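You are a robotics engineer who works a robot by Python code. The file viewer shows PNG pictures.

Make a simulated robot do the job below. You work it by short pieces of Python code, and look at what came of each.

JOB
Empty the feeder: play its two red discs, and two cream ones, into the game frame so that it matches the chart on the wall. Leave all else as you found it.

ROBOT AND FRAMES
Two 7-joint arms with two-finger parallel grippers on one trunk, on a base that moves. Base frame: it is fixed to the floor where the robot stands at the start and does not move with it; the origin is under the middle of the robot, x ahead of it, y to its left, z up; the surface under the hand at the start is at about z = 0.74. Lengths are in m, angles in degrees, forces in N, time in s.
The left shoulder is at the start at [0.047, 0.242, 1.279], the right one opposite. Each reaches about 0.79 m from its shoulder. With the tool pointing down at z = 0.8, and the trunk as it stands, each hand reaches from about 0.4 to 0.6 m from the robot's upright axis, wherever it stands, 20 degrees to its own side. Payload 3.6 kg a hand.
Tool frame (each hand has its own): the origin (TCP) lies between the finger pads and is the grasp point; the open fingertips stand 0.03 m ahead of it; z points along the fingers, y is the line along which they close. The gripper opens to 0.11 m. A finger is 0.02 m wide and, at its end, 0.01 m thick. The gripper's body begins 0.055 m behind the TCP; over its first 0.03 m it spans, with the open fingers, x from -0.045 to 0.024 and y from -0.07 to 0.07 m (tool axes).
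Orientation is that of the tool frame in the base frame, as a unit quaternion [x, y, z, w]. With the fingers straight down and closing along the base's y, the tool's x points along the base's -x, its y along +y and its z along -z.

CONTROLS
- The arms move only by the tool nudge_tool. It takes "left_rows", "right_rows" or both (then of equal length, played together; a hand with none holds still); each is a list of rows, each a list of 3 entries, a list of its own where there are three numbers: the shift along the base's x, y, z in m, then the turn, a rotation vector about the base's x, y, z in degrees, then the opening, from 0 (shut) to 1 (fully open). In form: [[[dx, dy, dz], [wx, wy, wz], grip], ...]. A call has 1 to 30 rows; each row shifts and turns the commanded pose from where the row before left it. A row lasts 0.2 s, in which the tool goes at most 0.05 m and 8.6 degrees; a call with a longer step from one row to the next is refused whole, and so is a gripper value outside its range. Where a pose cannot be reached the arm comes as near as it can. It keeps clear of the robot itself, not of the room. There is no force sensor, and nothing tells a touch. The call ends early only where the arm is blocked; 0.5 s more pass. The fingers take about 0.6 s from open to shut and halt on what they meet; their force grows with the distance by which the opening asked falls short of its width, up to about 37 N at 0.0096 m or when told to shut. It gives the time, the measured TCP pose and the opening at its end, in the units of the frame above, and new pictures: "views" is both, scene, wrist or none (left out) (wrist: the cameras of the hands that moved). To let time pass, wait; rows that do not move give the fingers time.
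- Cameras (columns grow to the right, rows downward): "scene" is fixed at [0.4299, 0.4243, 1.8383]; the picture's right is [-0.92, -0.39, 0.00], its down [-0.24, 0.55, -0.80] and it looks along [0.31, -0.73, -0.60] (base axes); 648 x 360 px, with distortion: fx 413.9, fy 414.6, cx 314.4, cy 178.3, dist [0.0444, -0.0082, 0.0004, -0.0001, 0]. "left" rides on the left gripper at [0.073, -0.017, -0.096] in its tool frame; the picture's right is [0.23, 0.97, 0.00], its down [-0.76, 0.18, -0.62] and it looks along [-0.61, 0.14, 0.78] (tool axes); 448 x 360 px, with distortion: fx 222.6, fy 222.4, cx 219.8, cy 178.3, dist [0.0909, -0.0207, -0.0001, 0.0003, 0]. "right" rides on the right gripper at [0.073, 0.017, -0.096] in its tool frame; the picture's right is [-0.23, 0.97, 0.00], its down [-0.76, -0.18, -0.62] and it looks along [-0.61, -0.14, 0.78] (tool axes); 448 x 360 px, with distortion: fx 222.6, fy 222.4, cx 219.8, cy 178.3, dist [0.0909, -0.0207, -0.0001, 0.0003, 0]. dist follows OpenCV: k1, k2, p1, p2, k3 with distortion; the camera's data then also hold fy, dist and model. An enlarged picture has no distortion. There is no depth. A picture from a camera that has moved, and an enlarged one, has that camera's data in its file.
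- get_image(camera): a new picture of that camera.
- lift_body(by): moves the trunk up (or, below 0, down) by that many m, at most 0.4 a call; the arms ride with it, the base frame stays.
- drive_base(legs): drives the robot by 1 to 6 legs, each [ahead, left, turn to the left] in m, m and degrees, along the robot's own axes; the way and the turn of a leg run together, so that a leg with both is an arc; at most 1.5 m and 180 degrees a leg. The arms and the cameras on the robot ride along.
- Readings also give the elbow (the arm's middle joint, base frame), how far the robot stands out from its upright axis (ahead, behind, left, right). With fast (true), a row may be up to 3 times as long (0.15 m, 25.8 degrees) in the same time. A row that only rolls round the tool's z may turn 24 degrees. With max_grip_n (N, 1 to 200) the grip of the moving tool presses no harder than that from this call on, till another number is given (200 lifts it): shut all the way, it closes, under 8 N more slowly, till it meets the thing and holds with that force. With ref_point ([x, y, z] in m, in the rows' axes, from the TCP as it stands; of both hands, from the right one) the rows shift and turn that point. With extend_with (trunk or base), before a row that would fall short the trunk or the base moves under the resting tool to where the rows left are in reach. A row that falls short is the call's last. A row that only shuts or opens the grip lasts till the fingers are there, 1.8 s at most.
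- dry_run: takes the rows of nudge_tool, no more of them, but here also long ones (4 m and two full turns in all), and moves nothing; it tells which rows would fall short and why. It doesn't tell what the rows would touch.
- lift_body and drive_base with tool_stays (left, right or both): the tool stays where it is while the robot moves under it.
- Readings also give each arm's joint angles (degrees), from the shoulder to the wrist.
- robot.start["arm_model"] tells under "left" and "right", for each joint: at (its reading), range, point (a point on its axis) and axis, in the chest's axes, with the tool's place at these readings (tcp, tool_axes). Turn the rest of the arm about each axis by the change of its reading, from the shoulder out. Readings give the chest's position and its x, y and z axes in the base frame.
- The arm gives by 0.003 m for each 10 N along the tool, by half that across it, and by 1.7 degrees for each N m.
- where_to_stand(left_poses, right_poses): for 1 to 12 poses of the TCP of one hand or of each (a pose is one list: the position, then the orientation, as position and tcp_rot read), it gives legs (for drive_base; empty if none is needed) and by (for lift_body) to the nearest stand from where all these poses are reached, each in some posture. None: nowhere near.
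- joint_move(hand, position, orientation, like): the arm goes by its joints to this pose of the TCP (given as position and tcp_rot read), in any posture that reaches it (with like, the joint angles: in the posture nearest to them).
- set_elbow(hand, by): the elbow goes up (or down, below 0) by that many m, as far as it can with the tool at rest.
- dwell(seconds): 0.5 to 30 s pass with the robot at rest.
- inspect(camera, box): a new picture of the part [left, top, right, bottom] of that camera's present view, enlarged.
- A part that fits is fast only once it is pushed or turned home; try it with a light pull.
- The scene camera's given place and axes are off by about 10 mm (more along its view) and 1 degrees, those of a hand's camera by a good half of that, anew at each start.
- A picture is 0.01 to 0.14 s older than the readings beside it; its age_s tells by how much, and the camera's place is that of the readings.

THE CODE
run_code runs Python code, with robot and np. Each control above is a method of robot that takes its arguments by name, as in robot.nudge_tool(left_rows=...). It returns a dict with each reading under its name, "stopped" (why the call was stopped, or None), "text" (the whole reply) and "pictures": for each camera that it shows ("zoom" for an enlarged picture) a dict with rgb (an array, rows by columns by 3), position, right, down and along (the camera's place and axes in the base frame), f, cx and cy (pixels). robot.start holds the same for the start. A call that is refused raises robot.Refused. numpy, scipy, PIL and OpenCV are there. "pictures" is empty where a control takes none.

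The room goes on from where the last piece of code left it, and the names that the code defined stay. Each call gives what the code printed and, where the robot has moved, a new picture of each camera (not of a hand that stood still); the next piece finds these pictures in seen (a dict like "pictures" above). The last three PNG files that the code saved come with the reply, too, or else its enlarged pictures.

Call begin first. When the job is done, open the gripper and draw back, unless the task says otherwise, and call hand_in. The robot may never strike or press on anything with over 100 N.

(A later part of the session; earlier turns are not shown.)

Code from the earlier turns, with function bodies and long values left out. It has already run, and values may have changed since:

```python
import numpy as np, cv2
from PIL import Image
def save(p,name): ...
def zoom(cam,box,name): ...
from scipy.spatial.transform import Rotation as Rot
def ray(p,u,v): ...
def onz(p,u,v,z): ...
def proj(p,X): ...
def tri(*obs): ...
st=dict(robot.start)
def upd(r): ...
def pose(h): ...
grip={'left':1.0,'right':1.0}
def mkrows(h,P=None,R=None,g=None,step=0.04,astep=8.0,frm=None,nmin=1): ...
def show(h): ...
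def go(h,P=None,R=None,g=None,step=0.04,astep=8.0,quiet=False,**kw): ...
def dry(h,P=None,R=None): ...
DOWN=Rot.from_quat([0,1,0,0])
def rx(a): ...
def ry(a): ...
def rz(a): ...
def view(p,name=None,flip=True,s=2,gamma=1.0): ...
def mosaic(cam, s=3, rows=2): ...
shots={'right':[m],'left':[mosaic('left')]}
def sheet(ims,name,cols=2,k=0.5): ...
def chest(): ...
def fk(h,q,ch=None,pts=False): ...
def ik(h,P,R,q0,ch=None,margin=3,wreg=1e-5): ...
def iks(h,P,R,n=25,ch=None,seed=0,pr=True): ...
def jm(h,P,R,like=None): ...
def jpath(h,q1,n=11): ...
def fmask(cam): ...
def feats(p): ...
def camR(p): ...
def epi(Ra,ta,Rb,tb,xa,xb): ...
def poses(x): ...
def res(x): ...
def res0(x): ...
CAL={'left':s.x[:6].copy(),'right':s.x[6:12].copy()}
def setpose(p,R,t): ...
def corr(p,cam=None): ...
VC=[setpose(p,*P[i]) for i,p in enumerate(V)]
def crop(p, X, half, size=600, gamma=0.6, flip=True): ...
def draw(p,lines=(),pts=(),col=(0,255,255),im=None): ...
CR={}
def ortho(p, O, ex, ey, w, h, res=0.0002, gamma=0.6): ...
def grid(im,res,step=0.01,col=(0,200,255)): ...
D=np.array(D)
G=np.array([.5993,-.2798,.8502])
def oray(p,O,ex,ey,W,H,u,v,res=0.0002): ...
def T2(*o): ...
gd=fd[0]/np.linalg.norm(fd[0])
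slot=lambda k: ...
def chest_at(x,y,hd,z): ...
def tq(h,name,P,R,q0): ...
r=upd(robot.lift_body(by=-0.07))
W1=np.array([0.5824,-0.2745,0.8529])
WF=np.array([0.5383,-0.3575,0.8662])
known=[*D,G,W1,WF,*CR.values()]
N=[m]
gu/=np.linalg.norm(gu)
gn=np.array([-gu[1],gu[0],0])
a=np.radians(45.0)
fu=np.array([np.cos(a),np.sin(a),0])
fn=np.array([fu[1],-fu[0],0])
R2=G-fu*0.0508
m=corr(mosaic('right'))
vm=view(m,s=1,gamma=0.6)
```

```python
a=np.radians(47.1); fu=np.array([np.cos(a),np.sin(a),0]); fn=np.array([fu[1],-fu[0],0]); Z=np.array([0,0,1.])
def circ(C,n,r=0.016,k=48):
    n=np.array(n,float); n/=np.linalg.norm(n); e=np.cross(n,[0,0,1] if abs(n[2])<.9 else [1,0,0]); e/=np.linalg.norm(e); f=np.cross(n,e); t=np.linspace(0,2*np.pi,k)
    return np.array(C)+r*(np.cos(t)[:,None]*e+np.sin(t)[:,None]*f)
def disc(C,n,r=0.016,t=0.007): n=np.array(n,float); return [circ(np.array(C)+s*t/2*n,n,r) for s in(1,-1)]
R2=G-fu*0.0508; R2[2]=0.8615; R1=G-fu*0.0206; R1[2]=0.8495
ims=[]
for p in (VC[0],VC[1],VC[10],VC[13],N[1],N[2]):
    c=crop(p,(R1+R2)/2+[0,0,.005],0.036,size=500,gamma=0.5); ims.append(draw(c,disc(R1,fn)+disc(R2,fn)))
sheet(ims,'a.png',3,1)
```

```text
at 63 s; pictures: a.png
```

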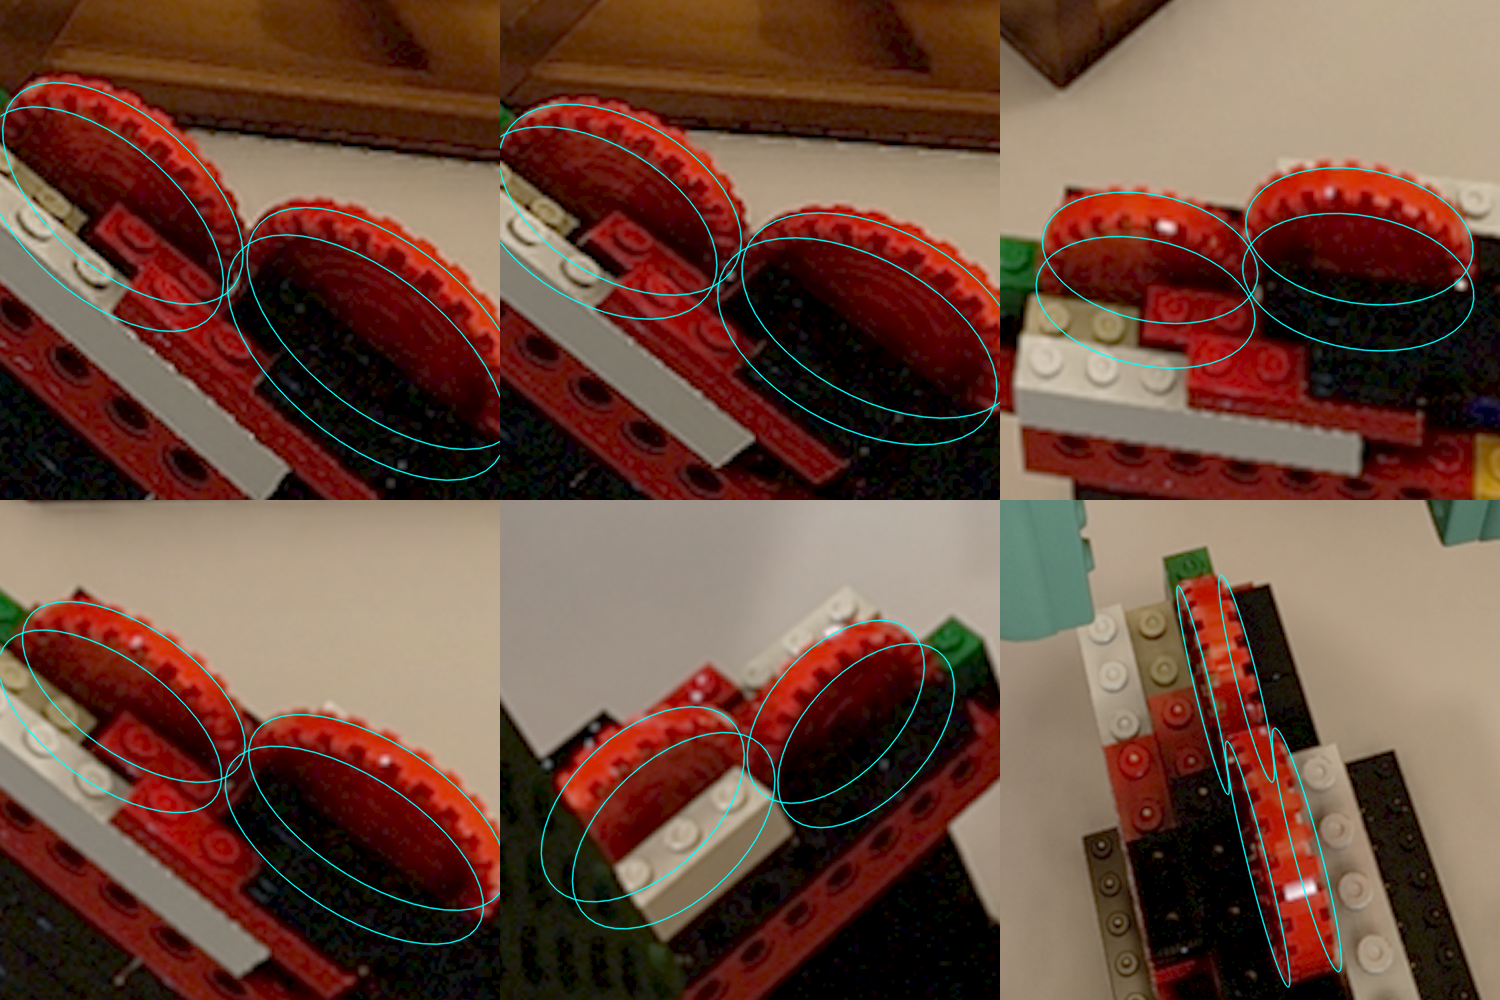

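```python
R1[2]=0.850; R2[2]=0.862
def fine(h,P,R,tol=0.0005,n=3,step=0.02,quiet=False,**kw):
    P=np.array(P,float)
    for i in range(n):
        r=go(h,P,R,step=step,quiet=True,**kw)
        if r.get('stopped'): break
        upd(robot.dwell(seconds=0.5)); p,rr=pose(h)
        if np.linalg.norm(p-P)<tol*1.6 and (rr*R.inv()).magnitude()<np.radians(0.35): break
    if not quiet: print('err mm',((pose(h)[0]-P)*1000).round(1),'deg',(pose(h)[1]*R.inv()).as_rotvec(degrees=True).round(2),'n',i+1,'open',st[h+'_opening'],'J',st[h+'_joint angles'])
go('right',[R2[0]+.02,R2[1]+.02,1.04],rz(47)*DOWN,quiet=True)
go('right',None,rz(137)*DOWN,astep=8); go('right',[R2[0],R2[1],1.04],rz(227.1)*DOWN,g=0.2)
RF=rz(227.1)*DOWN
fine('right',[R2[0],R2[1],0.925],RF)
def snap(cam,X,half=0.04,size=700,gamma=0.6):
    # one enlarged picture around the point X
    p0=corr(robot.get_image(camera=cam)['pictures'][cam],cam); uv=proj(p0,X)[0]; d=(np.array(X)-p0['position'])@p0['along']; hh=max(30,half*222.6/d*1.08)
    box=[int(max(0,uv[0]-hh)),int(max(0,uv[1]-hh)),int(min(448,uv[0]+hh)),int(min(360,uv[1]+hh))]
    z=corr(robot.inspect(camera=cam,box=box)['pictures']['zoom'],cam)
    return crop(z,X,half,size,gamma)
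def pads(h):
    p,r=pose(h); w=st[h+'_opening']/2
    return [p+r.apply([[.01,s*w,0],[.01,s*w,.03],[-.01,s*w,.03],[-.01,s*w,0]]) for s in(1,-1)]
c=snap('right',R2+[0,0,.02]); sheet([c['rgb'],draw(c,disc(R2,fn)+pads('right'))],'a.png',2,1)
```

```text
right [ 0.5846 -0.297   1.0396] z [ 0.0019 -0.0007 -1.    ] y [-0.6843 -0.7292 -0.0007] open 0.0296 J [-45.0, 123.4, 45.7, 114.3, 128.8, -85.5, -39.5] elb [0.4751, -0.5514, 1.3118]
right [ 0.5623 -0.3179  1.0408] z [ 0.  0. -1.] y [ 0.7347 -0.6784  0.    ] open 0.0222 J [-48.6, 115.0, 53.7, 120.4, 127.9, -94.5, -123.7] elb [0.4612, -0.5842, 1.2827]
err mm [ 1.3 -0.1 -1.3] deg [-0.   -0.   -0.07] n 3 open 0.0222 J [-51.5, 125.8, 31.9, 117.6, 109.3, -63.1, -131.5]
at 74 s; pictures: scene, right, a.png
```

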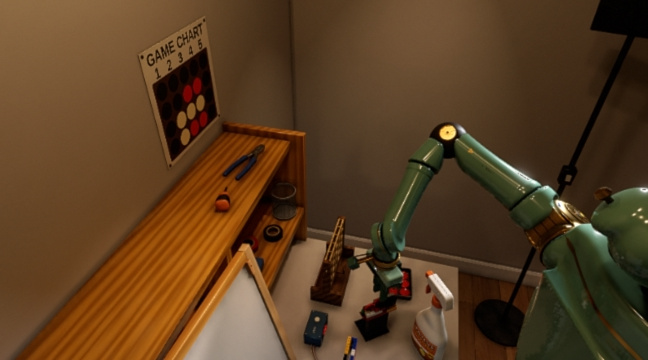

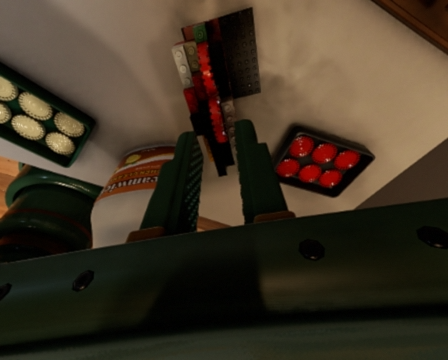

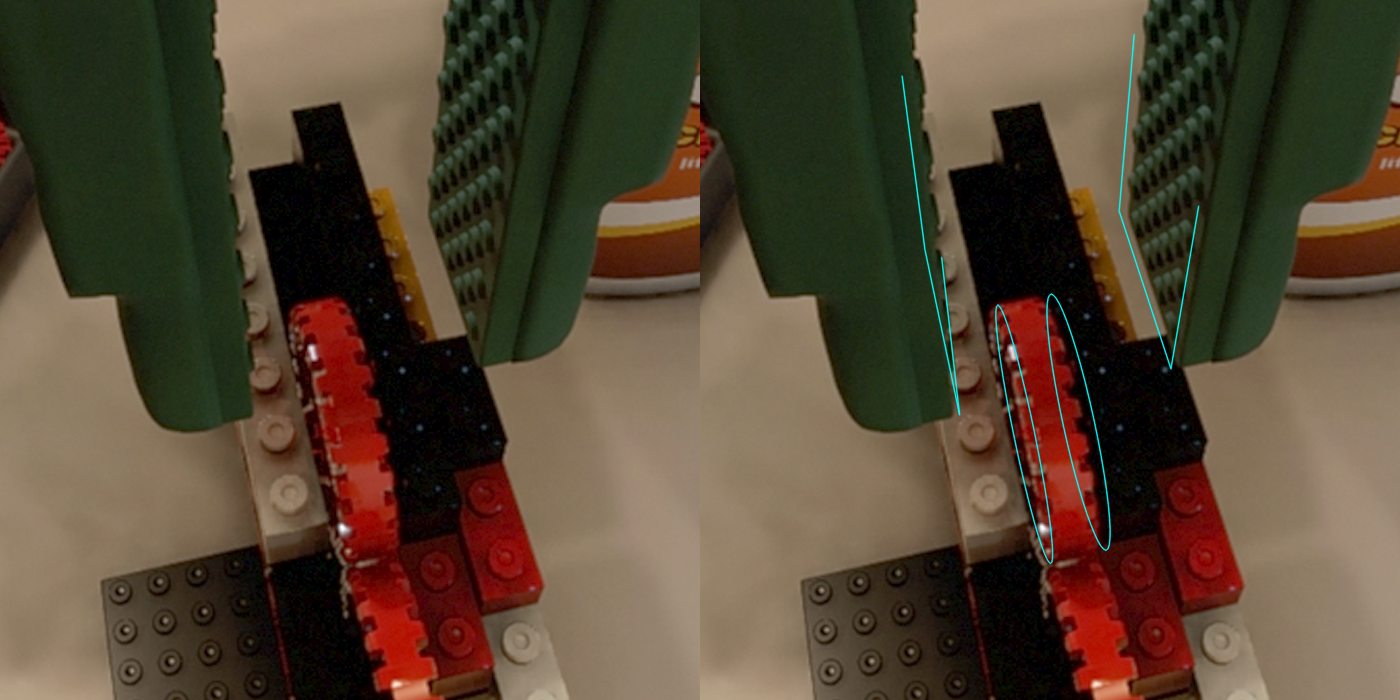

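```python
P0=np.array([R2[0],R2[1],0.925])
def nud(h,d=(0,0,0),w=(0,0,0),g=None,n=1,**kw):
    if g is not None: grip[h]=g
    return upd(robot.nudge_tool(**{h+'_rows':[[(np.array(d,float)/n).tolist(),(np.array(w,float)/n).tolist(),float(grip[h])]]*n},**kw))
for i in range(3):
    upd(robot.dwell(seconds=0.7)); print('dwell',((pose('right')[0]-P0)*1000).round(1),st['right_elbow'],st['chest position'])
for d in ([0,0,0],[0,0,0],[0,0,0],[0,0,.001],[0,0,.001],[-.001,0,0],[0,0,0]):
    nud('right',d); print(d,((pose('right')[0]-P0)*1000).round(1),st['right_elbow'],st['chest position'])
    upd(robot.dwell(seconds=0.7)); print('   dwell',((pose('right')[0]-P0)*1000).round(1))
```

```text
dwell [ 1.3 -0.1 -1.4] [0.4891, -0.5383, 1.2847] [0.1041, -0.1841, 1.2063]
dwell [ 1.3 -0.1 -1.4] [0.4891, -0.5383, 1.2847] [0.1041, -0.1841, 1.2063]
dwell [ 1.3 -0.1 -1.4] [0.4891, -0.5383, 1.2847] [0.1041, -0.1841, 1.2063]
[0, 0, 0] [ 1.3 -0.1 -1.4] [0.4891, -0.5383, 1.2847] [0.1041, -0.1841, 1.2063]
   dwell [ 1.3 -0.1 -1.4]
[0, 0, 0] [ 1.3 -0.1 -1.4] [0.4891, -0.5383, 1.2847] [0.1041, -0.1841, 1.2063]
   dwell [ 1.3 -0.1 -1.4]
[0, 0, 0] [ 1.3 -0.1 -1.4] [0.4891, -0.5383, 1.2847] [0.1041, -0.1841, 1.2063]
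   dwell [ 1.3 -0.1 -1.4]
[0, 0, 0.001] [1.1 0.9 0.8] [0.4891, -0.5383, 1.2847] [0.1041, -0.1841, 1.2063]
   dwell [1.1 0.9 0.9]
[0, 0, 0.001] [1.7 2.3 1.7] [0.4905, -0.5391, 1.2842] [0.1041, -0.1841, 1.2063]
   dwell [1.6 2.3 1.7]
[-0.001, 0, 0] [0.2 0.4 0.6] [0.4904, -0.5403, 1.2868] [0.1042, -0.1841, 1.2063]
   dwell [0.3 0.4 0.6]
[0, 0, 0] [0.3 0.4 0.6] [0.4904, -0.5403, 1.2868] [0.1041, -0.1841, 1.2063]
   dwell [0.3 0.4 0.6]
at 84 s; pictures: scene
```

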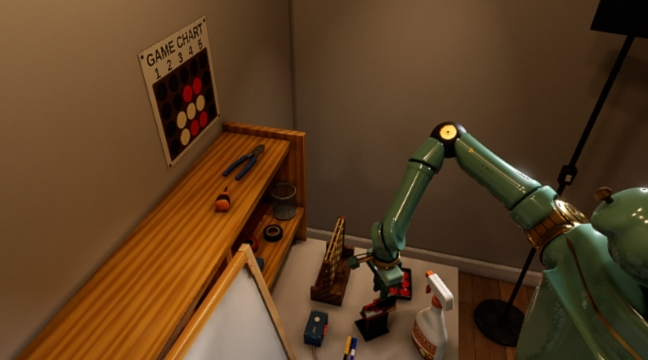

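```python
def zz(): return corr(robot.inspect(camera='right',box=[170,20,260,110])['pictures']['zoom'],'right')
def gray(p): return cv2.cvtColor(np.asarray(p['rgb']).astype('uint8'),cv2.COLOR_RGB2GRAY).astype('float32')
def shift(a,b,X,hw=50):
    uv=proj(a,X)[0].round().astype(int); A=gray(a)[uv[1]-hw:uv[1]+hw,uv[0]-hw:uv[0]+hw]; B=gray(b)
    r=cv2.matchTemplate(B,A,cv2.TM_CCOEFF_NORMED); y,x=np.unravel_index(r.argmax(),r.shape)
    sx=0.5*(r[y,x-1]-r[y,x+1])/(r[y,x-1]-2*r[y,x]+r[y,x+1]); sy=0.5*(r[y-1,x]-r[y+1,x])/(r[y-1,x]-2*r[y,x]+r[y+1,x])
    return np.array([x+sx+hw,y+sy+hw])-uv
z0=zz(); X=R2+fu*0.012; k=((X-z0['position'])@z0['along'])/z0['f']*1000; cum=np.zeros(3)
for d in ([0,0,.001],[0,0,-.001],[0,0,.001],[0,0,-.001],[.001,0,0],[-.001,0,0],[0,.001,0],[0,-.001,0],[0,0,.02],[0,0,-.02]):
    nud('right',d); cum+=d; upd(robot.dwell(seconds=0.5)); z=zz()
    if cum[2]>.01: continue
    zc=dict(z0); zc['position']=z0['position']+cum
    print(cum*1000,'seen',(shift(z0,z,X)*k).round(2),'by reading',((proj(z,X)-proj(z0,X))[0]*k).round(2),'by command',((proj(zc,X)-proj(z0,X))[0]*k).round(2),((pose('right')[0]-P0)*1000).round(1))
```

```text
[0. 0. 1.] seen [ 0.6  -0.61] by reading [-0.37  0.56] by command [ 0.01 -0.36] [0.7 1.  3.4]
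Traceback (most recent call last):
  File "code30", line 14, in <module>
    print(cum*1000,'seen',(shift(z0,z,X)*k).round(2),'by reading',((proj(z,X)-proj(z0,X))[0]*k).round(2),'by command',((proj(zc,X)-proj(z0,X))[0]*k).round(2),((pose('right')[0]-P0)*1000).round(1))
                           ~~~~~^^^^^^^^
  File "code30", line 7, in shift
    sx=0.5*(r[y,x-1]-r[y,x+1])/(r[y,x-1]-2*r[y,x]+r[y,x+1]); sy=0.5*(r[y-1,x]-r[y+1,x])/(r[y-1,x]-2*r[y,x]+r[y+1,x])
                                                                              ~^^^^^^^
IndexError: index 267 is out of bounds for axis 0 with size 267
at 86 s; pictures: scene, 308_zoom.png, 311_zoom.png, 314_zoom.png
```

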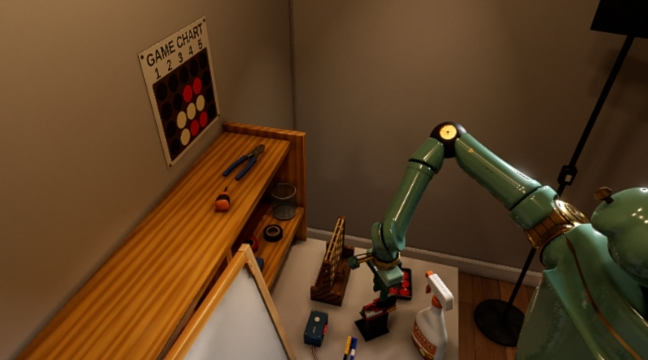

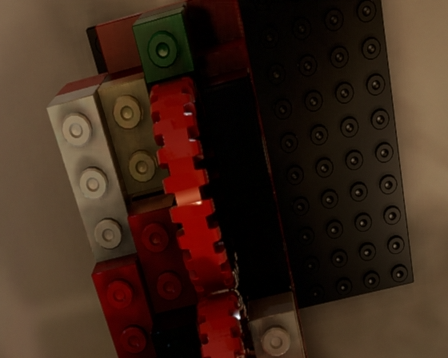

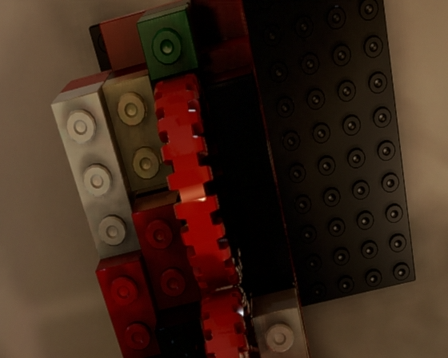

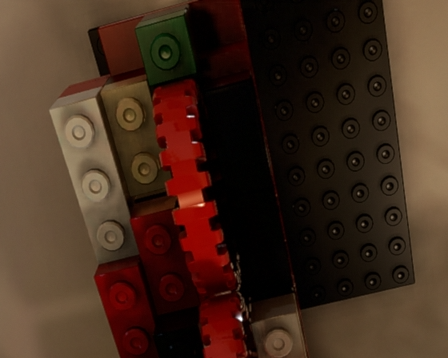

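```python
z0=zz(); X=G-fu*0.016-fn*0.008; X[2]=0.853; k=((X-z0['position'])@z0['along'])/z0['f']*1000; cum=np.zeros(3)
for d in ([0,0,.001],[0,0,-.001],[0,0,.001],[0,0,-.001],[.001,0,0],[-.001,0,0],[0,.001,0],[0,-.001,0],[0,0,.02],[0,0,-.02],[0,0,.02],[0,0,-.02]):
    nud('right',d); cum+=d; upd(robot.dwell(seconds=0.5)); z=zz()
    if cum[2]>.01: continue
    zc=dict(z0); zc['position']=z0['position']+cum
    print(cum*1000,'seen',(shift(z0,z,X)*k).round(2),'by reading',((proj(z,X)-proj(z0,X))[0]*k).round(2),'by command',((proj(zc,X)-proj(z0,X))[0]*k).round(2),((pose('right')[0]-P0)*1000).round(1))
save(z,'a.png')
```

```text
[0. 0. 1.] seen [ 0.12 -0.05] by reading [ 0.21 -0.93] by command [ 0.08 -0.24] [0.8 1.4 2.8]
[0. 0. 0.] seen [0.02 0.01] by reading [1.2  0.33] by command [0. 0.] [1.  0.7 1.8]
[0. 0. 1.] seen [ 0.12 -0.75] by reading [-0.25 -1.96] by command [ 0.08 -0.24] [0.1 1.5 3. ]
[0. 0. 0.] seen [-0.11  0.11] by reading [-0.08 -0.36] by command [0. 0.] [-0.   0.7  1.9]
[1. 0. 0.] seen [-0.2   0.73] by reading [-0.14  0.26] by command [-0.5  0.9] [0.4 0.8 1.5]
[0. 0. 0.] seen [-0.16 -0.08] by reading [-0.03 -0.61] by command [0. 0.] [-0.2  0.6  2. ]
[0. 1. 0.] seen [0.79 0.79] by reading [1.21 0.91] by command [0.87 0.61] [0.8 1.6 0.7]
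[0. 0. 0.] seen [-0.15 -0.23] by reading [1.41 0.09] by command [0. 0.] [0.6 1.  1.4]
[0. 0. 0.] seen [-0.   -0.26] by reading [ 0.45 -0.79] by command [0. 0.] [0.8 0.7 3. ]
[0. 0. 0.] seen [-0.27 -0.67] by reading [-0.54 -0.4 ] by command [0. 0.] [0.4 0.3 1.4]
at 99 s; pictures: scene, a.png
```

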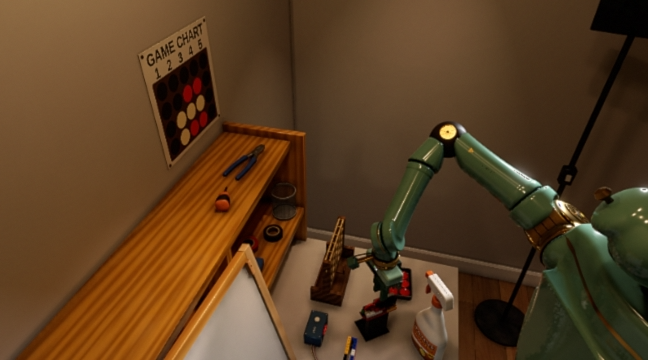

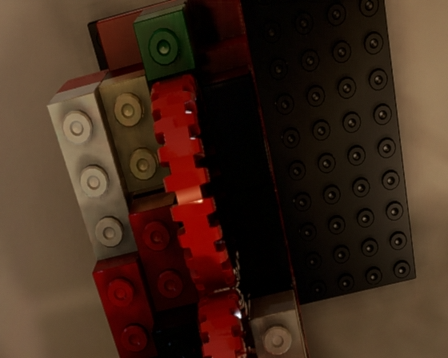

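```python
est={'right':(P0+np.array([.45,.65,1.75])/1000,RF),'left':pose('left')}
def fuse(h,P,R,k=0.25):
    p,r=pose(h); e=p-P; w=(r*R.inv()).as_rotvec()
    if np.linalg.norm(e)>0.004 or np.linalg.norm(w)>np.radians(1.5): print('!! off by',(e*1000).round(1),np.degrees(w).round(2)); k=1
    est[h]=(P+k*e,Rot.from_rotvec(k*w)*R); return e,w
def mv(h,P=None,R=None,g=None,step=0.03,astep=7.0,k=0.25,quiet=False,**kw):
    P=est[h][0] if P is None else np.array(P,float); R=est[h][1] if R is None else R
    rows=mkrows(h,P,R,g,step,astep,frm=est[h])
    if g is not None: grip[h]=g
    for i in range(0,len(rows),30):
        r=upd(robot.nudge_tool(**{h+'_rows':rows[i:i+30]},**kw))
        if r.get('stopped'): break
    if 'short' in r['text']: print(r['text'][:400])
    upd(robot.dwell(seconds=0.6)); e,w=fuse(h,P,R,k)
    if not quiet: print(h,pose(h)[0],'err',(e*1000).round(1),np.degrees(w).round(2),'open',st[h+'_opening'],'J',st[h+'_joint angles'],'elb',st[h+'_elbow'])
    return r
mv('right',np.array([R2[0],R2[1],0.8987])+fn*0.0003,RF,step=0.008)
c=snap('right',R2+[0,0,.01],0.03); sheet([c['rgb'],draw(c,disc(R2,fn)+pads('right'))],'a.png',2,1)
```

```text
right [ 0.5648 -0.3162  0.8983] err [-0.1  1.  -0.4] [-0.18  0.42  0.03] open 0.0222 J [-55.6, 127.5, 31.2, 115.7, 106.1, -58.9, -131.7] elb [0.4998, -0.5268, 1.274]
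at 101 s; pictures: scene, right, a.png
```

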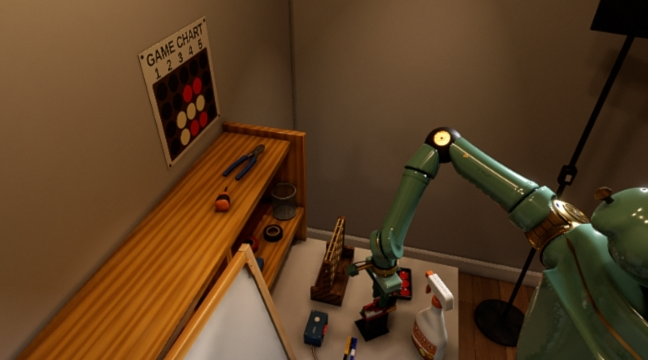

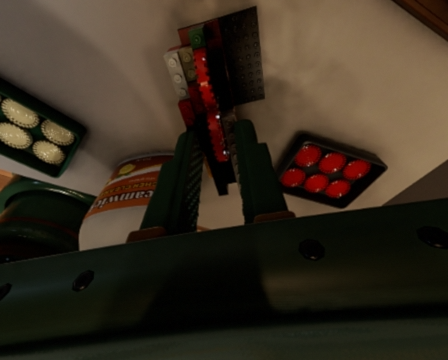

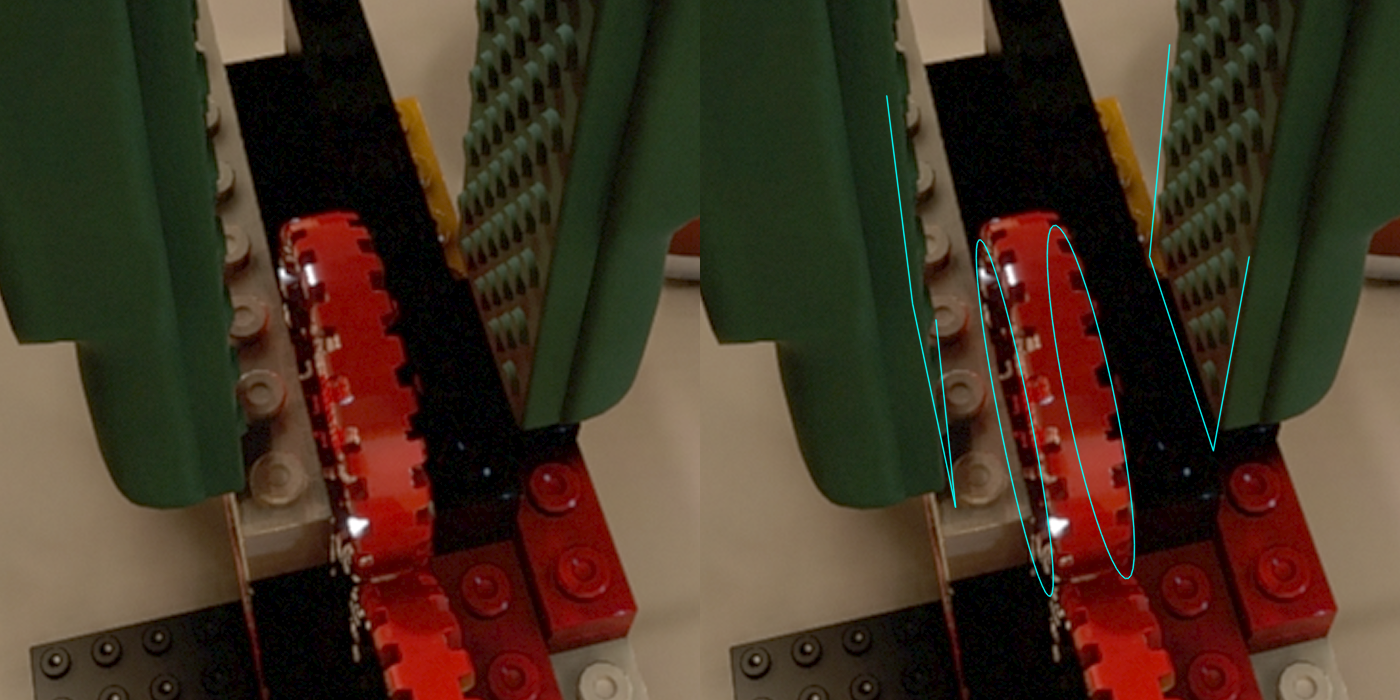

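```python
nud('right',g=0.0,max_grip_n=15); upd(robot.dwell(seconds=0.8)); print(st['right_opening'])
c0=snap('right',R2+[0,0,.01],0.03)
mv('right',est['right'][0]+[0,0,.03],step=0.006)
mv('right',est['right'][0]+[0,0,.03],step=0.015)
dc=np.array([0,0,0.8987-0.862])
def held(h,dc,n=(0,1,0)): p,r=pose(h); return p+r.apply(dc),r.apply(n)
X,n=held('right',dc); c=snap('right',X,0.03); sheet([c0['rgb'],draw(c,disc(X,n))],'a.png',2,1)
```

```text
0.0056
right [ 0.5663 -0.3166  0.9276] err [ 1.4  0.4 -1. ] [ 0.07  0.41 -0.08] open 0.0056 J [-50.1, 126.5, 30.7, 117.5, 110.9, -62.7, -132.5] elb [0.4909, -0.5391, 1.2885]
right [ 0.565  -0.317   0.9581] err [-0.3 -0.1 -0.3] [0.05 0.31 0.09] open 0.0056 J [-44.7, 125.6, 30.3, 119.0, 115.8, -66.6, -132.9] elb [0.4784, -0.5428, 1.3051]
at 106 s; pictures: scene, right, a.png
```

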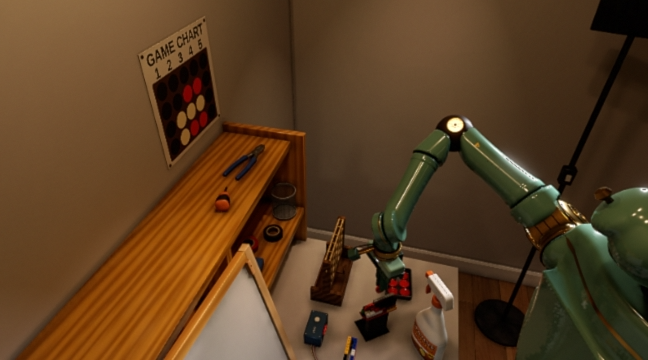

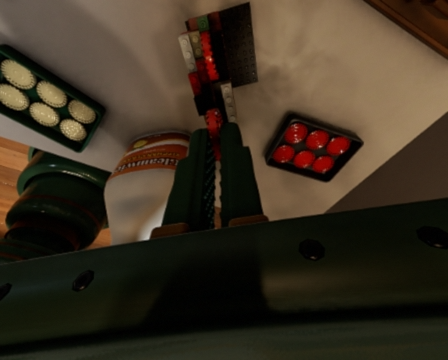

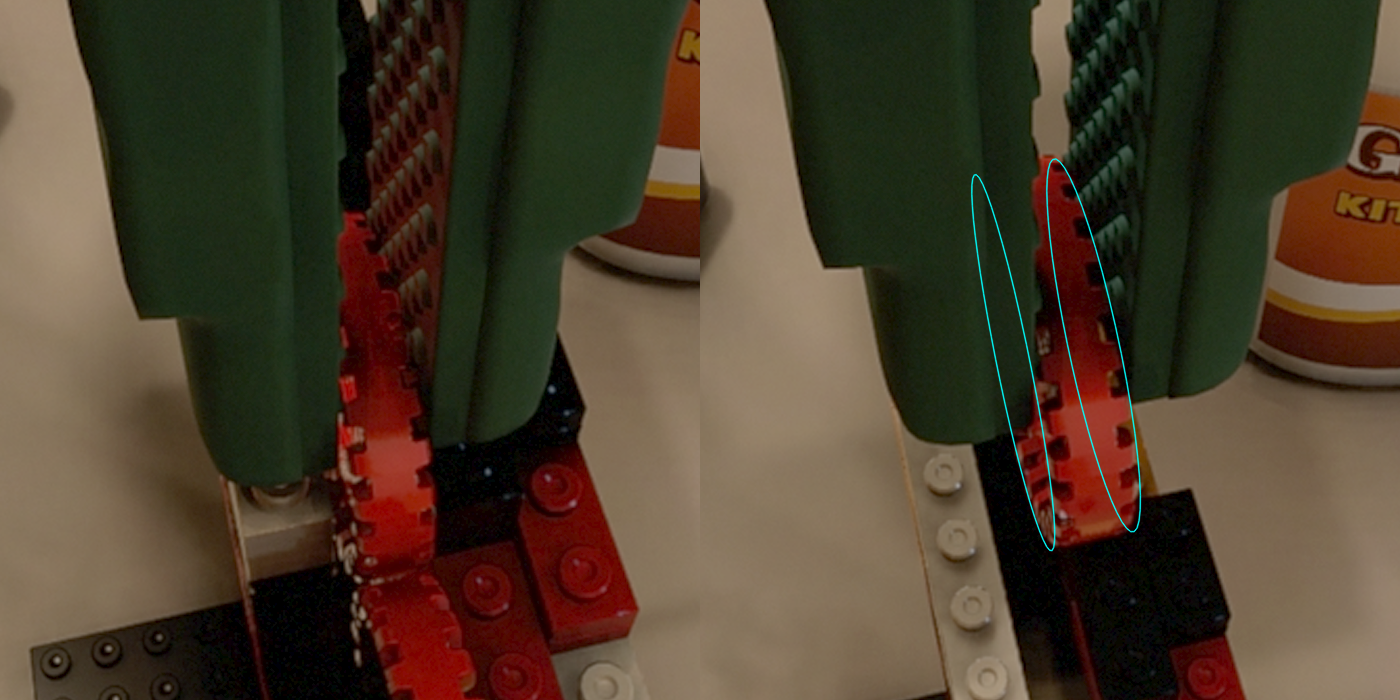

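```python
RS=rz(98.2)*DOWN
SL=lambda k:slot(k)-gn*0.0003
def slotlines(k):
    C=SL(k); return [np.array([C+a*0.017*gu+b*0.00435*gn for a,b in((1,1),(1,-1),(-1,-1),(-1,1),(1,1))])]
mv('right',[0.60,-0.34,1.02],quiet=True)
mv('right',[0.66,-0.39,1.02],rz(160)*DOWN,quiet=True)
mv('right',SL(3)+[0,0,0.095],RS)
mv('right',SL(3)+[0,0,0.010+0.016+dc[2]],RS,step=0.01)
X,n=held('right',dc); c=snap('right',SL(3)+[0,0,.012],0.04); sheet([c['rgb'],draw(c,disc(X,n)+slotlines(3)+slotlines(4))],'a.png',2,1)
```

```text
right [ 0.7472 -0.4408  1.0179] err [-1.5  0.7  0.4] [ 0.01 -0.16  0.15] open 0.0056 J [-45.7, 129.7, 23.1, 70.1, 148.9, -78.9, -52.4] elb [0.4859, -0.5289, 1.3045]
right [ 0.747  -0.441   0.9862] err [-1.7  0.5  1. ] [ 0.01 -0.16  0.15] open 0.0056 J [-51.4, 130.0, 23.6, 69.1, 147.4, -73.5, -54.8] elb [0.4974, -0.524, 1.2949]
at 116 s; pictures: scene, right, a.png
```

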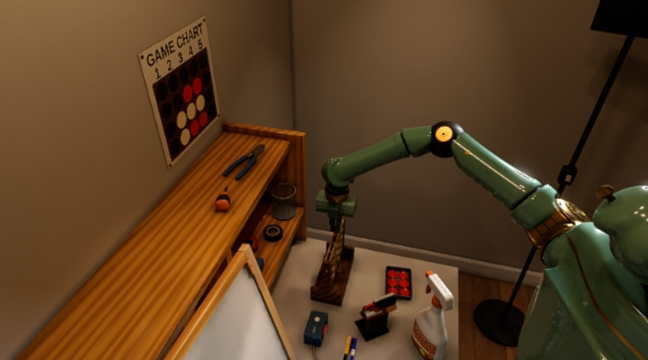

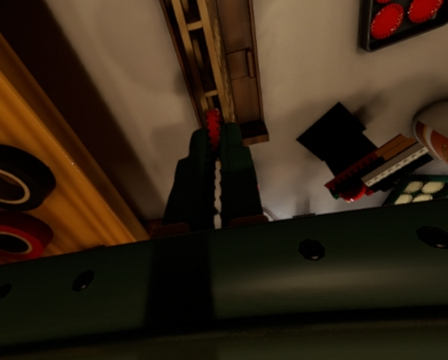

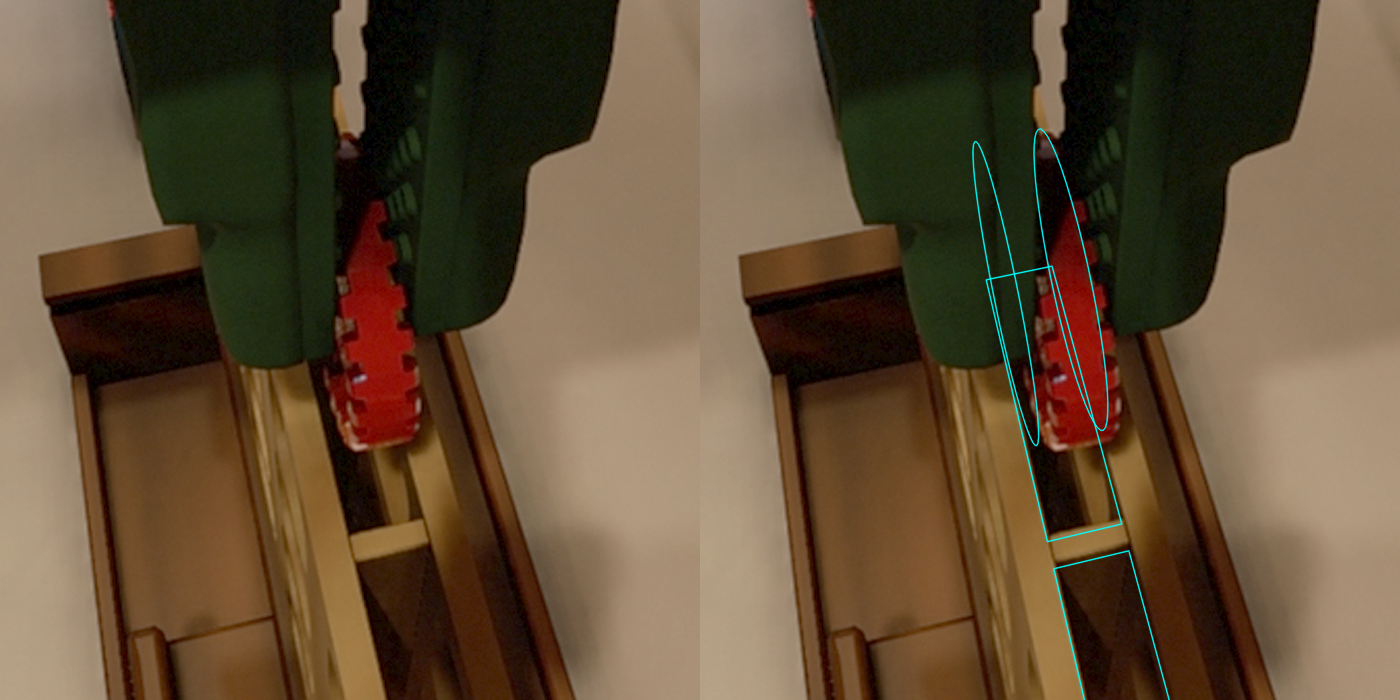

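```python
MOUNT={}
for h in('left','right'):
    Rs=Rot.concatenate([p['rot'].inv()*Rot.from_matrix(camR(p)) for p in shots[h]]); ts=np.array([p['rot'].inv().apply(p['position']-p['tcp']) for p in shots[h]])
    MOUNT[h]=(np.median(ts,0),Rs.mean()); print(h,np.median(ts,0),ts.std(0),np.degrees((Rs*Rs.mean().inv()).magnitude()).round(2))
def corr(p,cam=None):
    cam=cam or p['cam']; c=CAL[cam]; R=camR(p)
    q=setpose(p,R@Rot.from_rotvec(c[3:]).as_matrix(),np.array(p['position'])+R@c[:3]); q['cam']=cam
    q['rot']=Rot.from_matrix(R)*MOUNT[cam][1].inv(); q['tcp']=np.array(p['position'])-q['rot'].apply(MOUNT[cam][0])
    return q
c=snap('right',SL(3)+[0,0,.012],0.03); print(c['tcp'],pose('right')[0],(c['rot']*RS.inv()).as_rotvec(degrees=True))
X=c['tcp']+c['rot'].apply(dc); n=c['rot'].apply([0,1,0])
print('disc rel slot (along, across, up) mm',np.array([(X-SL(3))@gu,(X-SL(3))@gn,(X-SL(3))[2]])*1000)
sheet([c['rgb'],draw(c,disc(X,n)+slotlines(3)+slotlines(4))],'a.png',2,1)
```

```text
left [ 0.0736 -0.0169 -0.0964] [0.0009 0.0008 0.0011] [0.16 0.13 0.25 0.08 0.11 0.24 0.07]
right [ 0.0729  0.0175 -0.096 ] [0.0006 0.0011 0.0008] [0.2  0.16 0.03 0.13 0.1  0.08 0.1  0.19 0.1  0.1  0.13]
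[ 0.7488 -0.4418  0.9866] [ 0.747  -0.441   0.9862] [ 0.0198 -0.0572  0.0062]
disc rel slot (along, across, up) mm [ 0.2806  0.109  27.4119]
at 116 s; pictures: a.png
```

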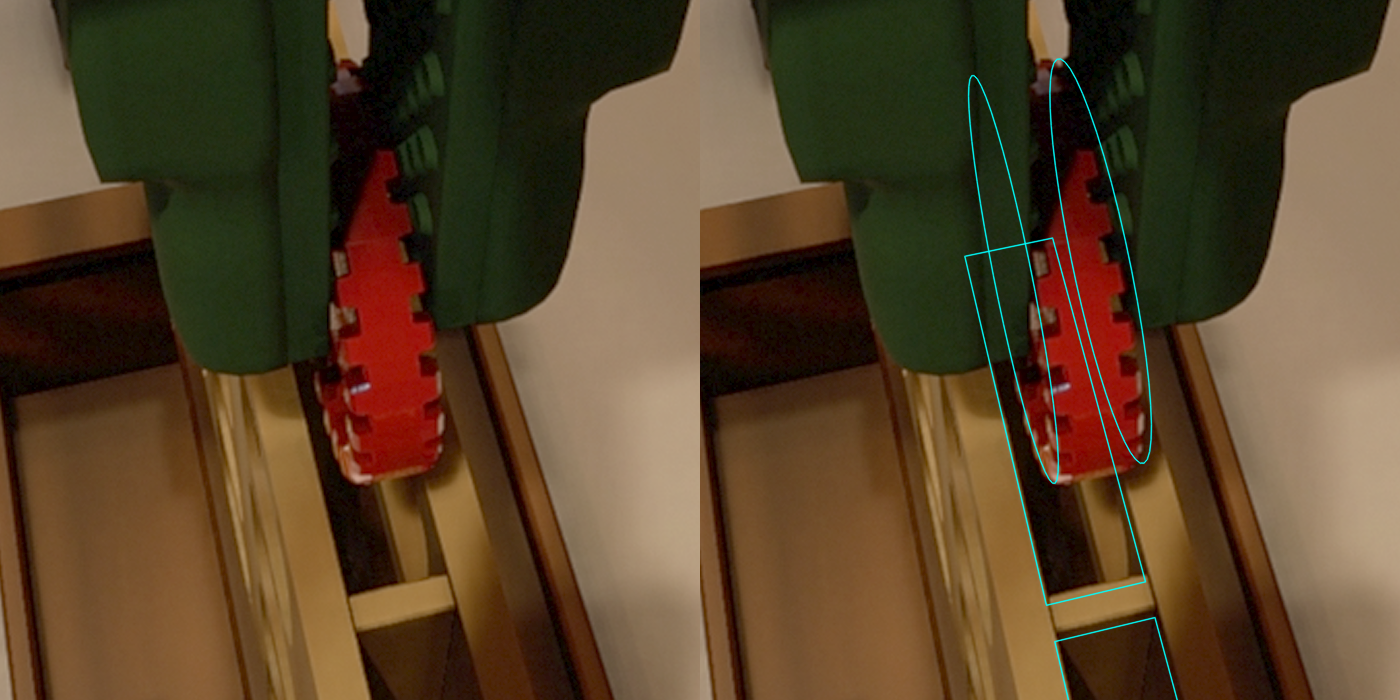

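```python
def look_slot(k,dc,half=0.03):
    c=snap('right',SL(k)+[0,0,.008],half); X=c['tcp']+c['rot'].apply(dc); n=c['rot'].apply([0,1,0])
    print('disc rel slot (along, across, up) mm',np.array([(X-SL(k))@gu,(X-SL(k))@gn,(X-SL(k))[2]])*1000,(c['rot']*RS.inv()).as_rotvec(degrees=True))
    sheet([c['rgb'],draw(c,disc(X,n)+slotlines(k)+slotlines(k+1))],'a.png',2,1); return c
mv('right',est['right'][0]+gn*0.0005-gu*0.0008-[0,0,0.006],step=0.004,k=0)
mv('right',est['right'][0]-[0,0,0.009],step=0.003,k=0)
c=look_slot(3,dc)
```

```text
right [ 0.7478 -0.4399  0.9811] err [-0.8  0.6  1.6] [-0.08 -0.05  0.04] open 0.0056 J [-52.4, 130.2, 23.9, 68.9, 147.2, -72.7, -55.0] elb [0.4985, -0.5234, 1.2918]
right [ 0.7485 -0.4412  0.9714] err [-0.1 -0.7  0.9] [-0.08 -0.05  0.04] open 0.0056 J [-53.8, 130.2, 24.3, 68.4, 146.8, -71.5, -55.6] elb [0.4993, -0.5188, 1.2883]
disc rel slot (along, across, up) mm [-1.6545 -0.2138 11.8491] [-0.0368 -0.1455  0.0071]
at 119 s; pictures: scene, right, a.png
```

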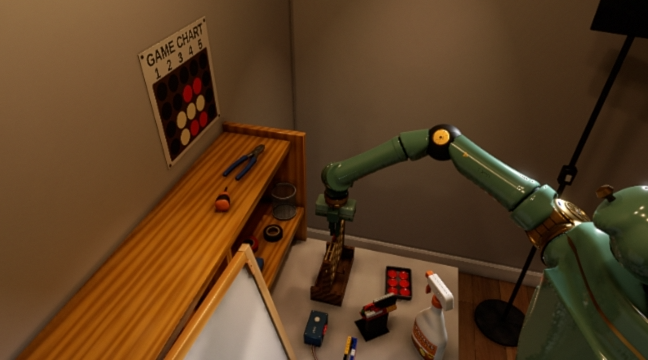

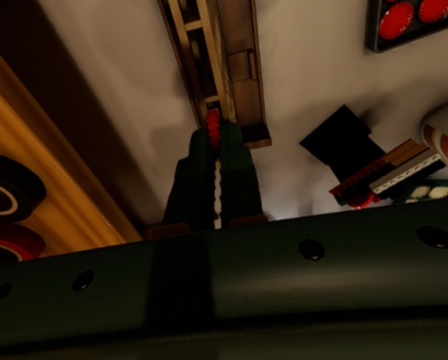

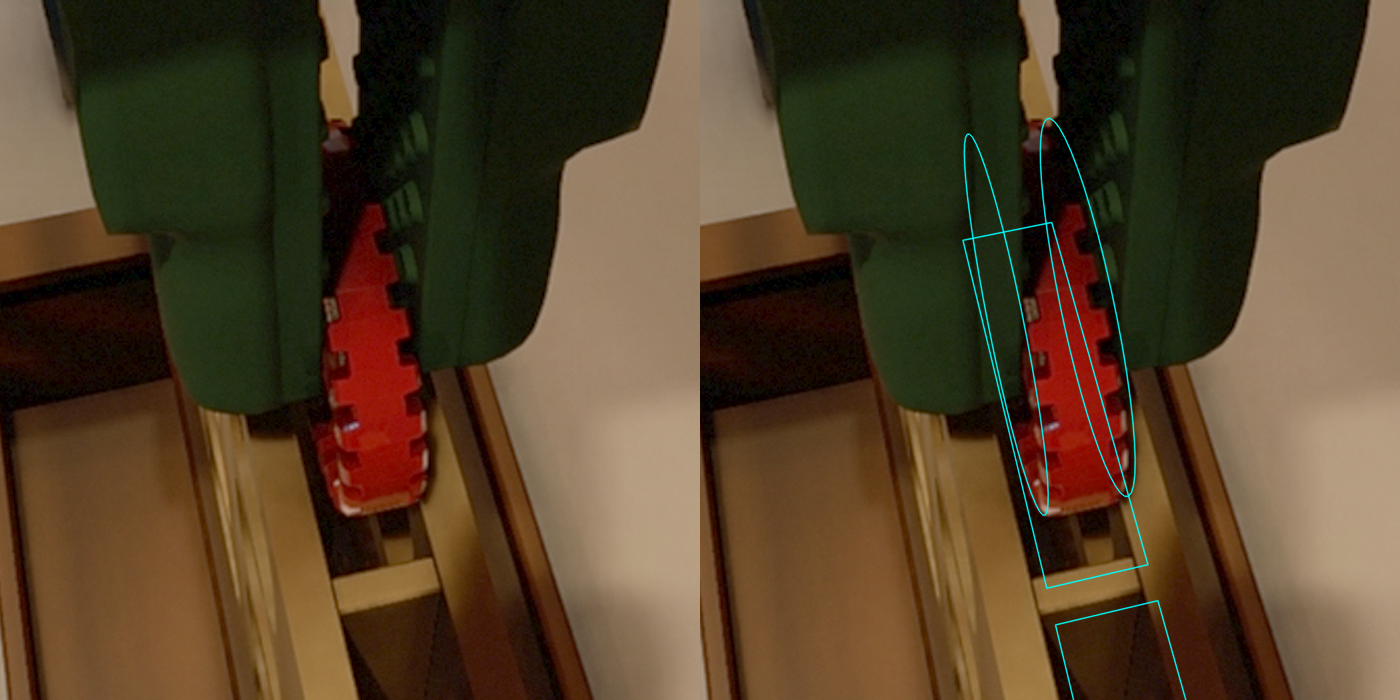

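```python
mv('right',est['right'][0]-gn*0.0003-[0,0,0.011],step=0.003,k=0)
c=look_slot(3,dc)
```

```text
right [ 0.7478 -0.4425  0.9593] err [-0.5 -1.9 -0.2] [-0.08 -0.05  0.04] open 0.0056 J [-55.4, 130.2, 24.6, 68.3, 146.2, -70.0, -56.1] elb [0.5016, -0.5205, 1.2818]
disc rel slot (along, across, up) mm [-0.6893 -1.0319 -0.1499] [-0.0261 -0.0418  0.031 ]
at 121 s; pictures: scene, right, a.png
```

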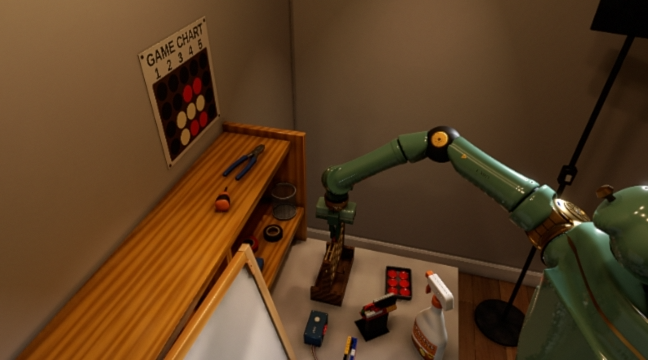

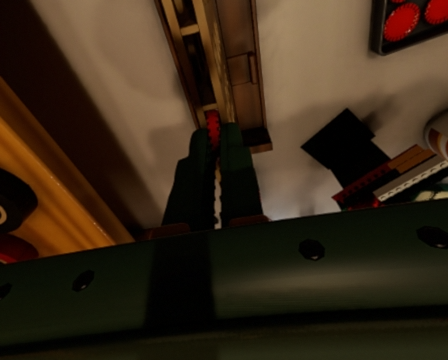

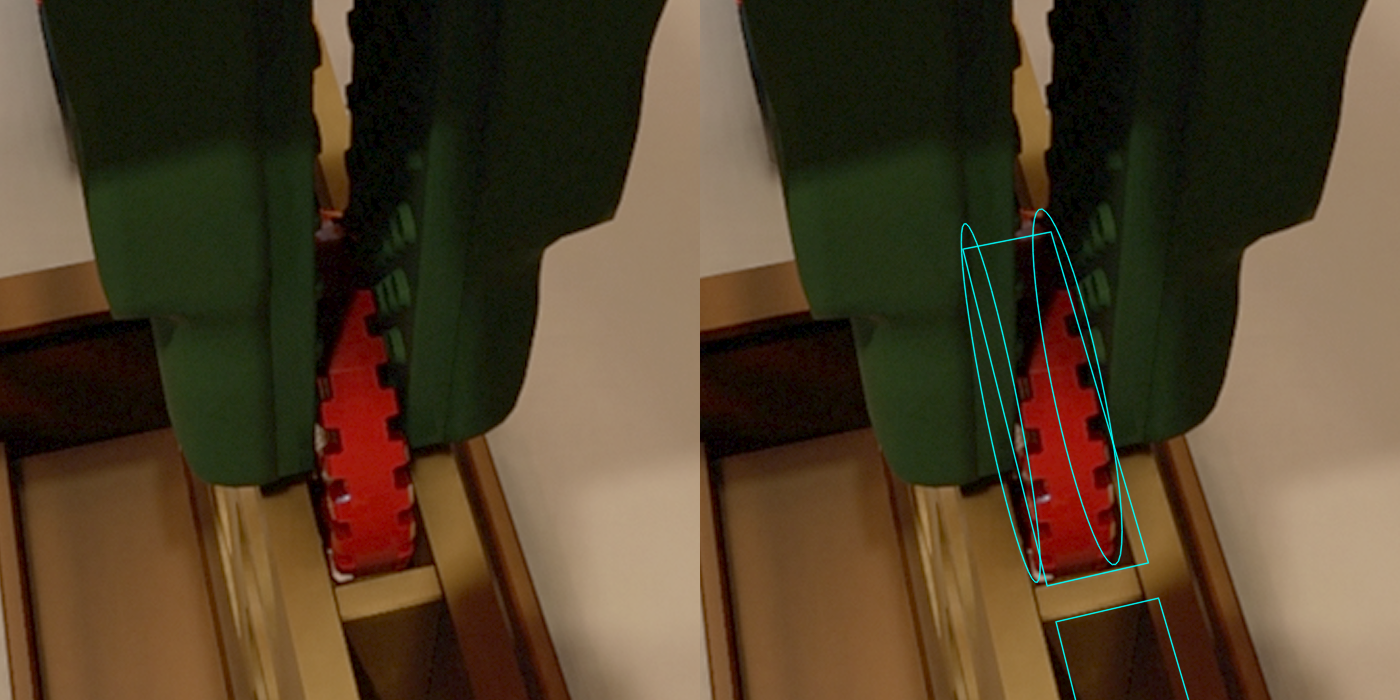

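```python
nud('right',g=0.2); upd(robot.dwell(seconds=1.0))
mv('right',est['right'][0]+[0,0,0.07],quiet=True)
mv('right',[0.60,-0.40,1.06],rz(35)*ry(-12)*DOWN)
def frameview(name='a.png',h='right'):
    m=corr(mosaic(h)); O=slot(3)-gn*0.0085; O[2]=0.86
    Image.fromarray(ortho(m,O,gu,Z,0.22,0.16,res=0.00025,gamma=0.45)).save(name); return m
m=frameview(); view(m,'b.png',s=1,gamma=0.6)
```

```text
right [ 0.6    -0.4024  1.0606] err [ 0.  -2.4  0.6] [ 0.28  0.18 -0.21] open 0.0215 J [-3.4, 132.0, -9.3, 120.7, 130.6, -48.6, 25.7] elb [0.3804, -0.5796, 1.4051]
at 128 s; pictures: scene, right, a.png, b.png
```

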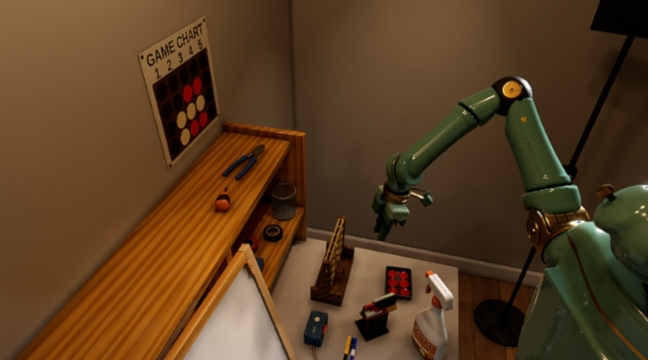

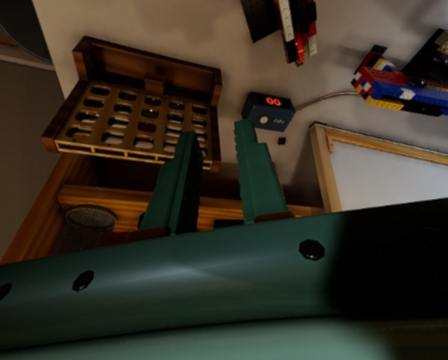

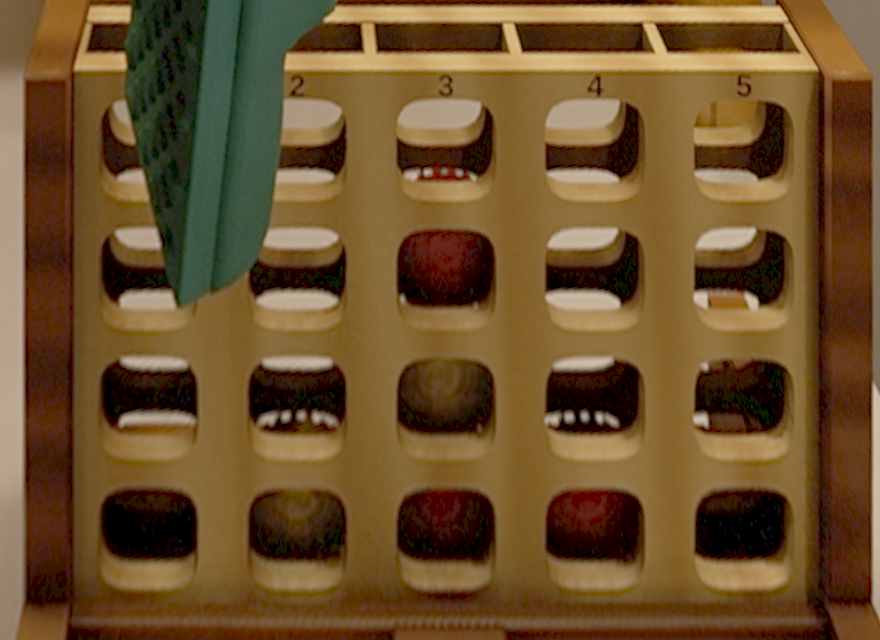

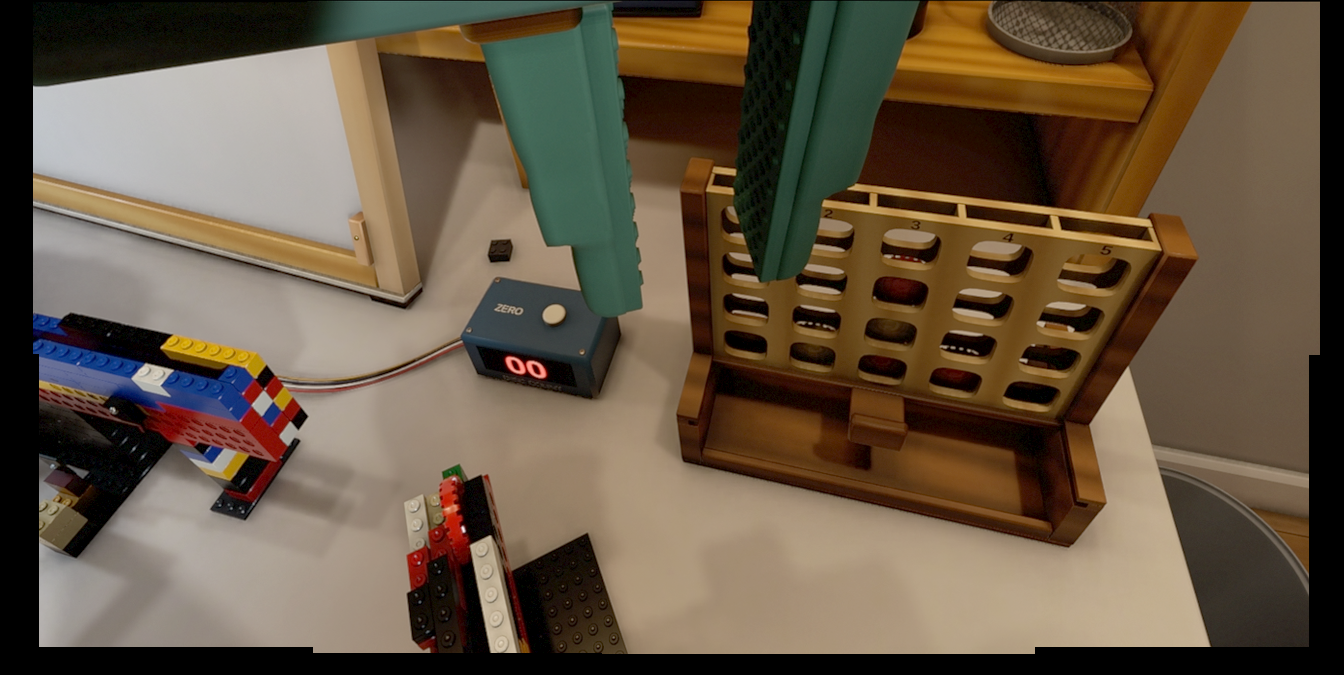

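```python
est['left']=pose('left')
RD=rz(39.3)*DOWN
dry('left',[0.42,-0.10,0.92],RD)
mv('left',[0.42,-0.06,1.00],RD,k=0.7)
L1=corr(mosaic('left'))
mv('left',[0.42,-0.105,0.86],RD,k=0.5)
L2=corr(mosaic('left'))
view(L1,'a.png',s=1,gamma=0.6); view(L2,'b.png',s=1,gamma=0.6)
```

```text
every row is in reach
left [ 0.4193 -0.0614  1.0001] err [-0.7 -1.4  0.1] [ 0.04 -0.11 -0.04] open 0.1097 J [101.8, 9.5, -98.2, 104.6, -117.8, 98.2, -101.2] elb [0.2925, 0.1928, 1.2289]
left [ 0.4202 -0.1042  0.8578] err [ 0.2  0.8 -2.2] [ 0.04 -0.11 -0.04] open 0.1097 J [85.4, 0.0, -107.6, 92.7, -129.0, 87.3, -94.9] elb [0.3055, 0.1459, 1.1382]
at 133 s; pictures: scene, left, a.png, b.png
```

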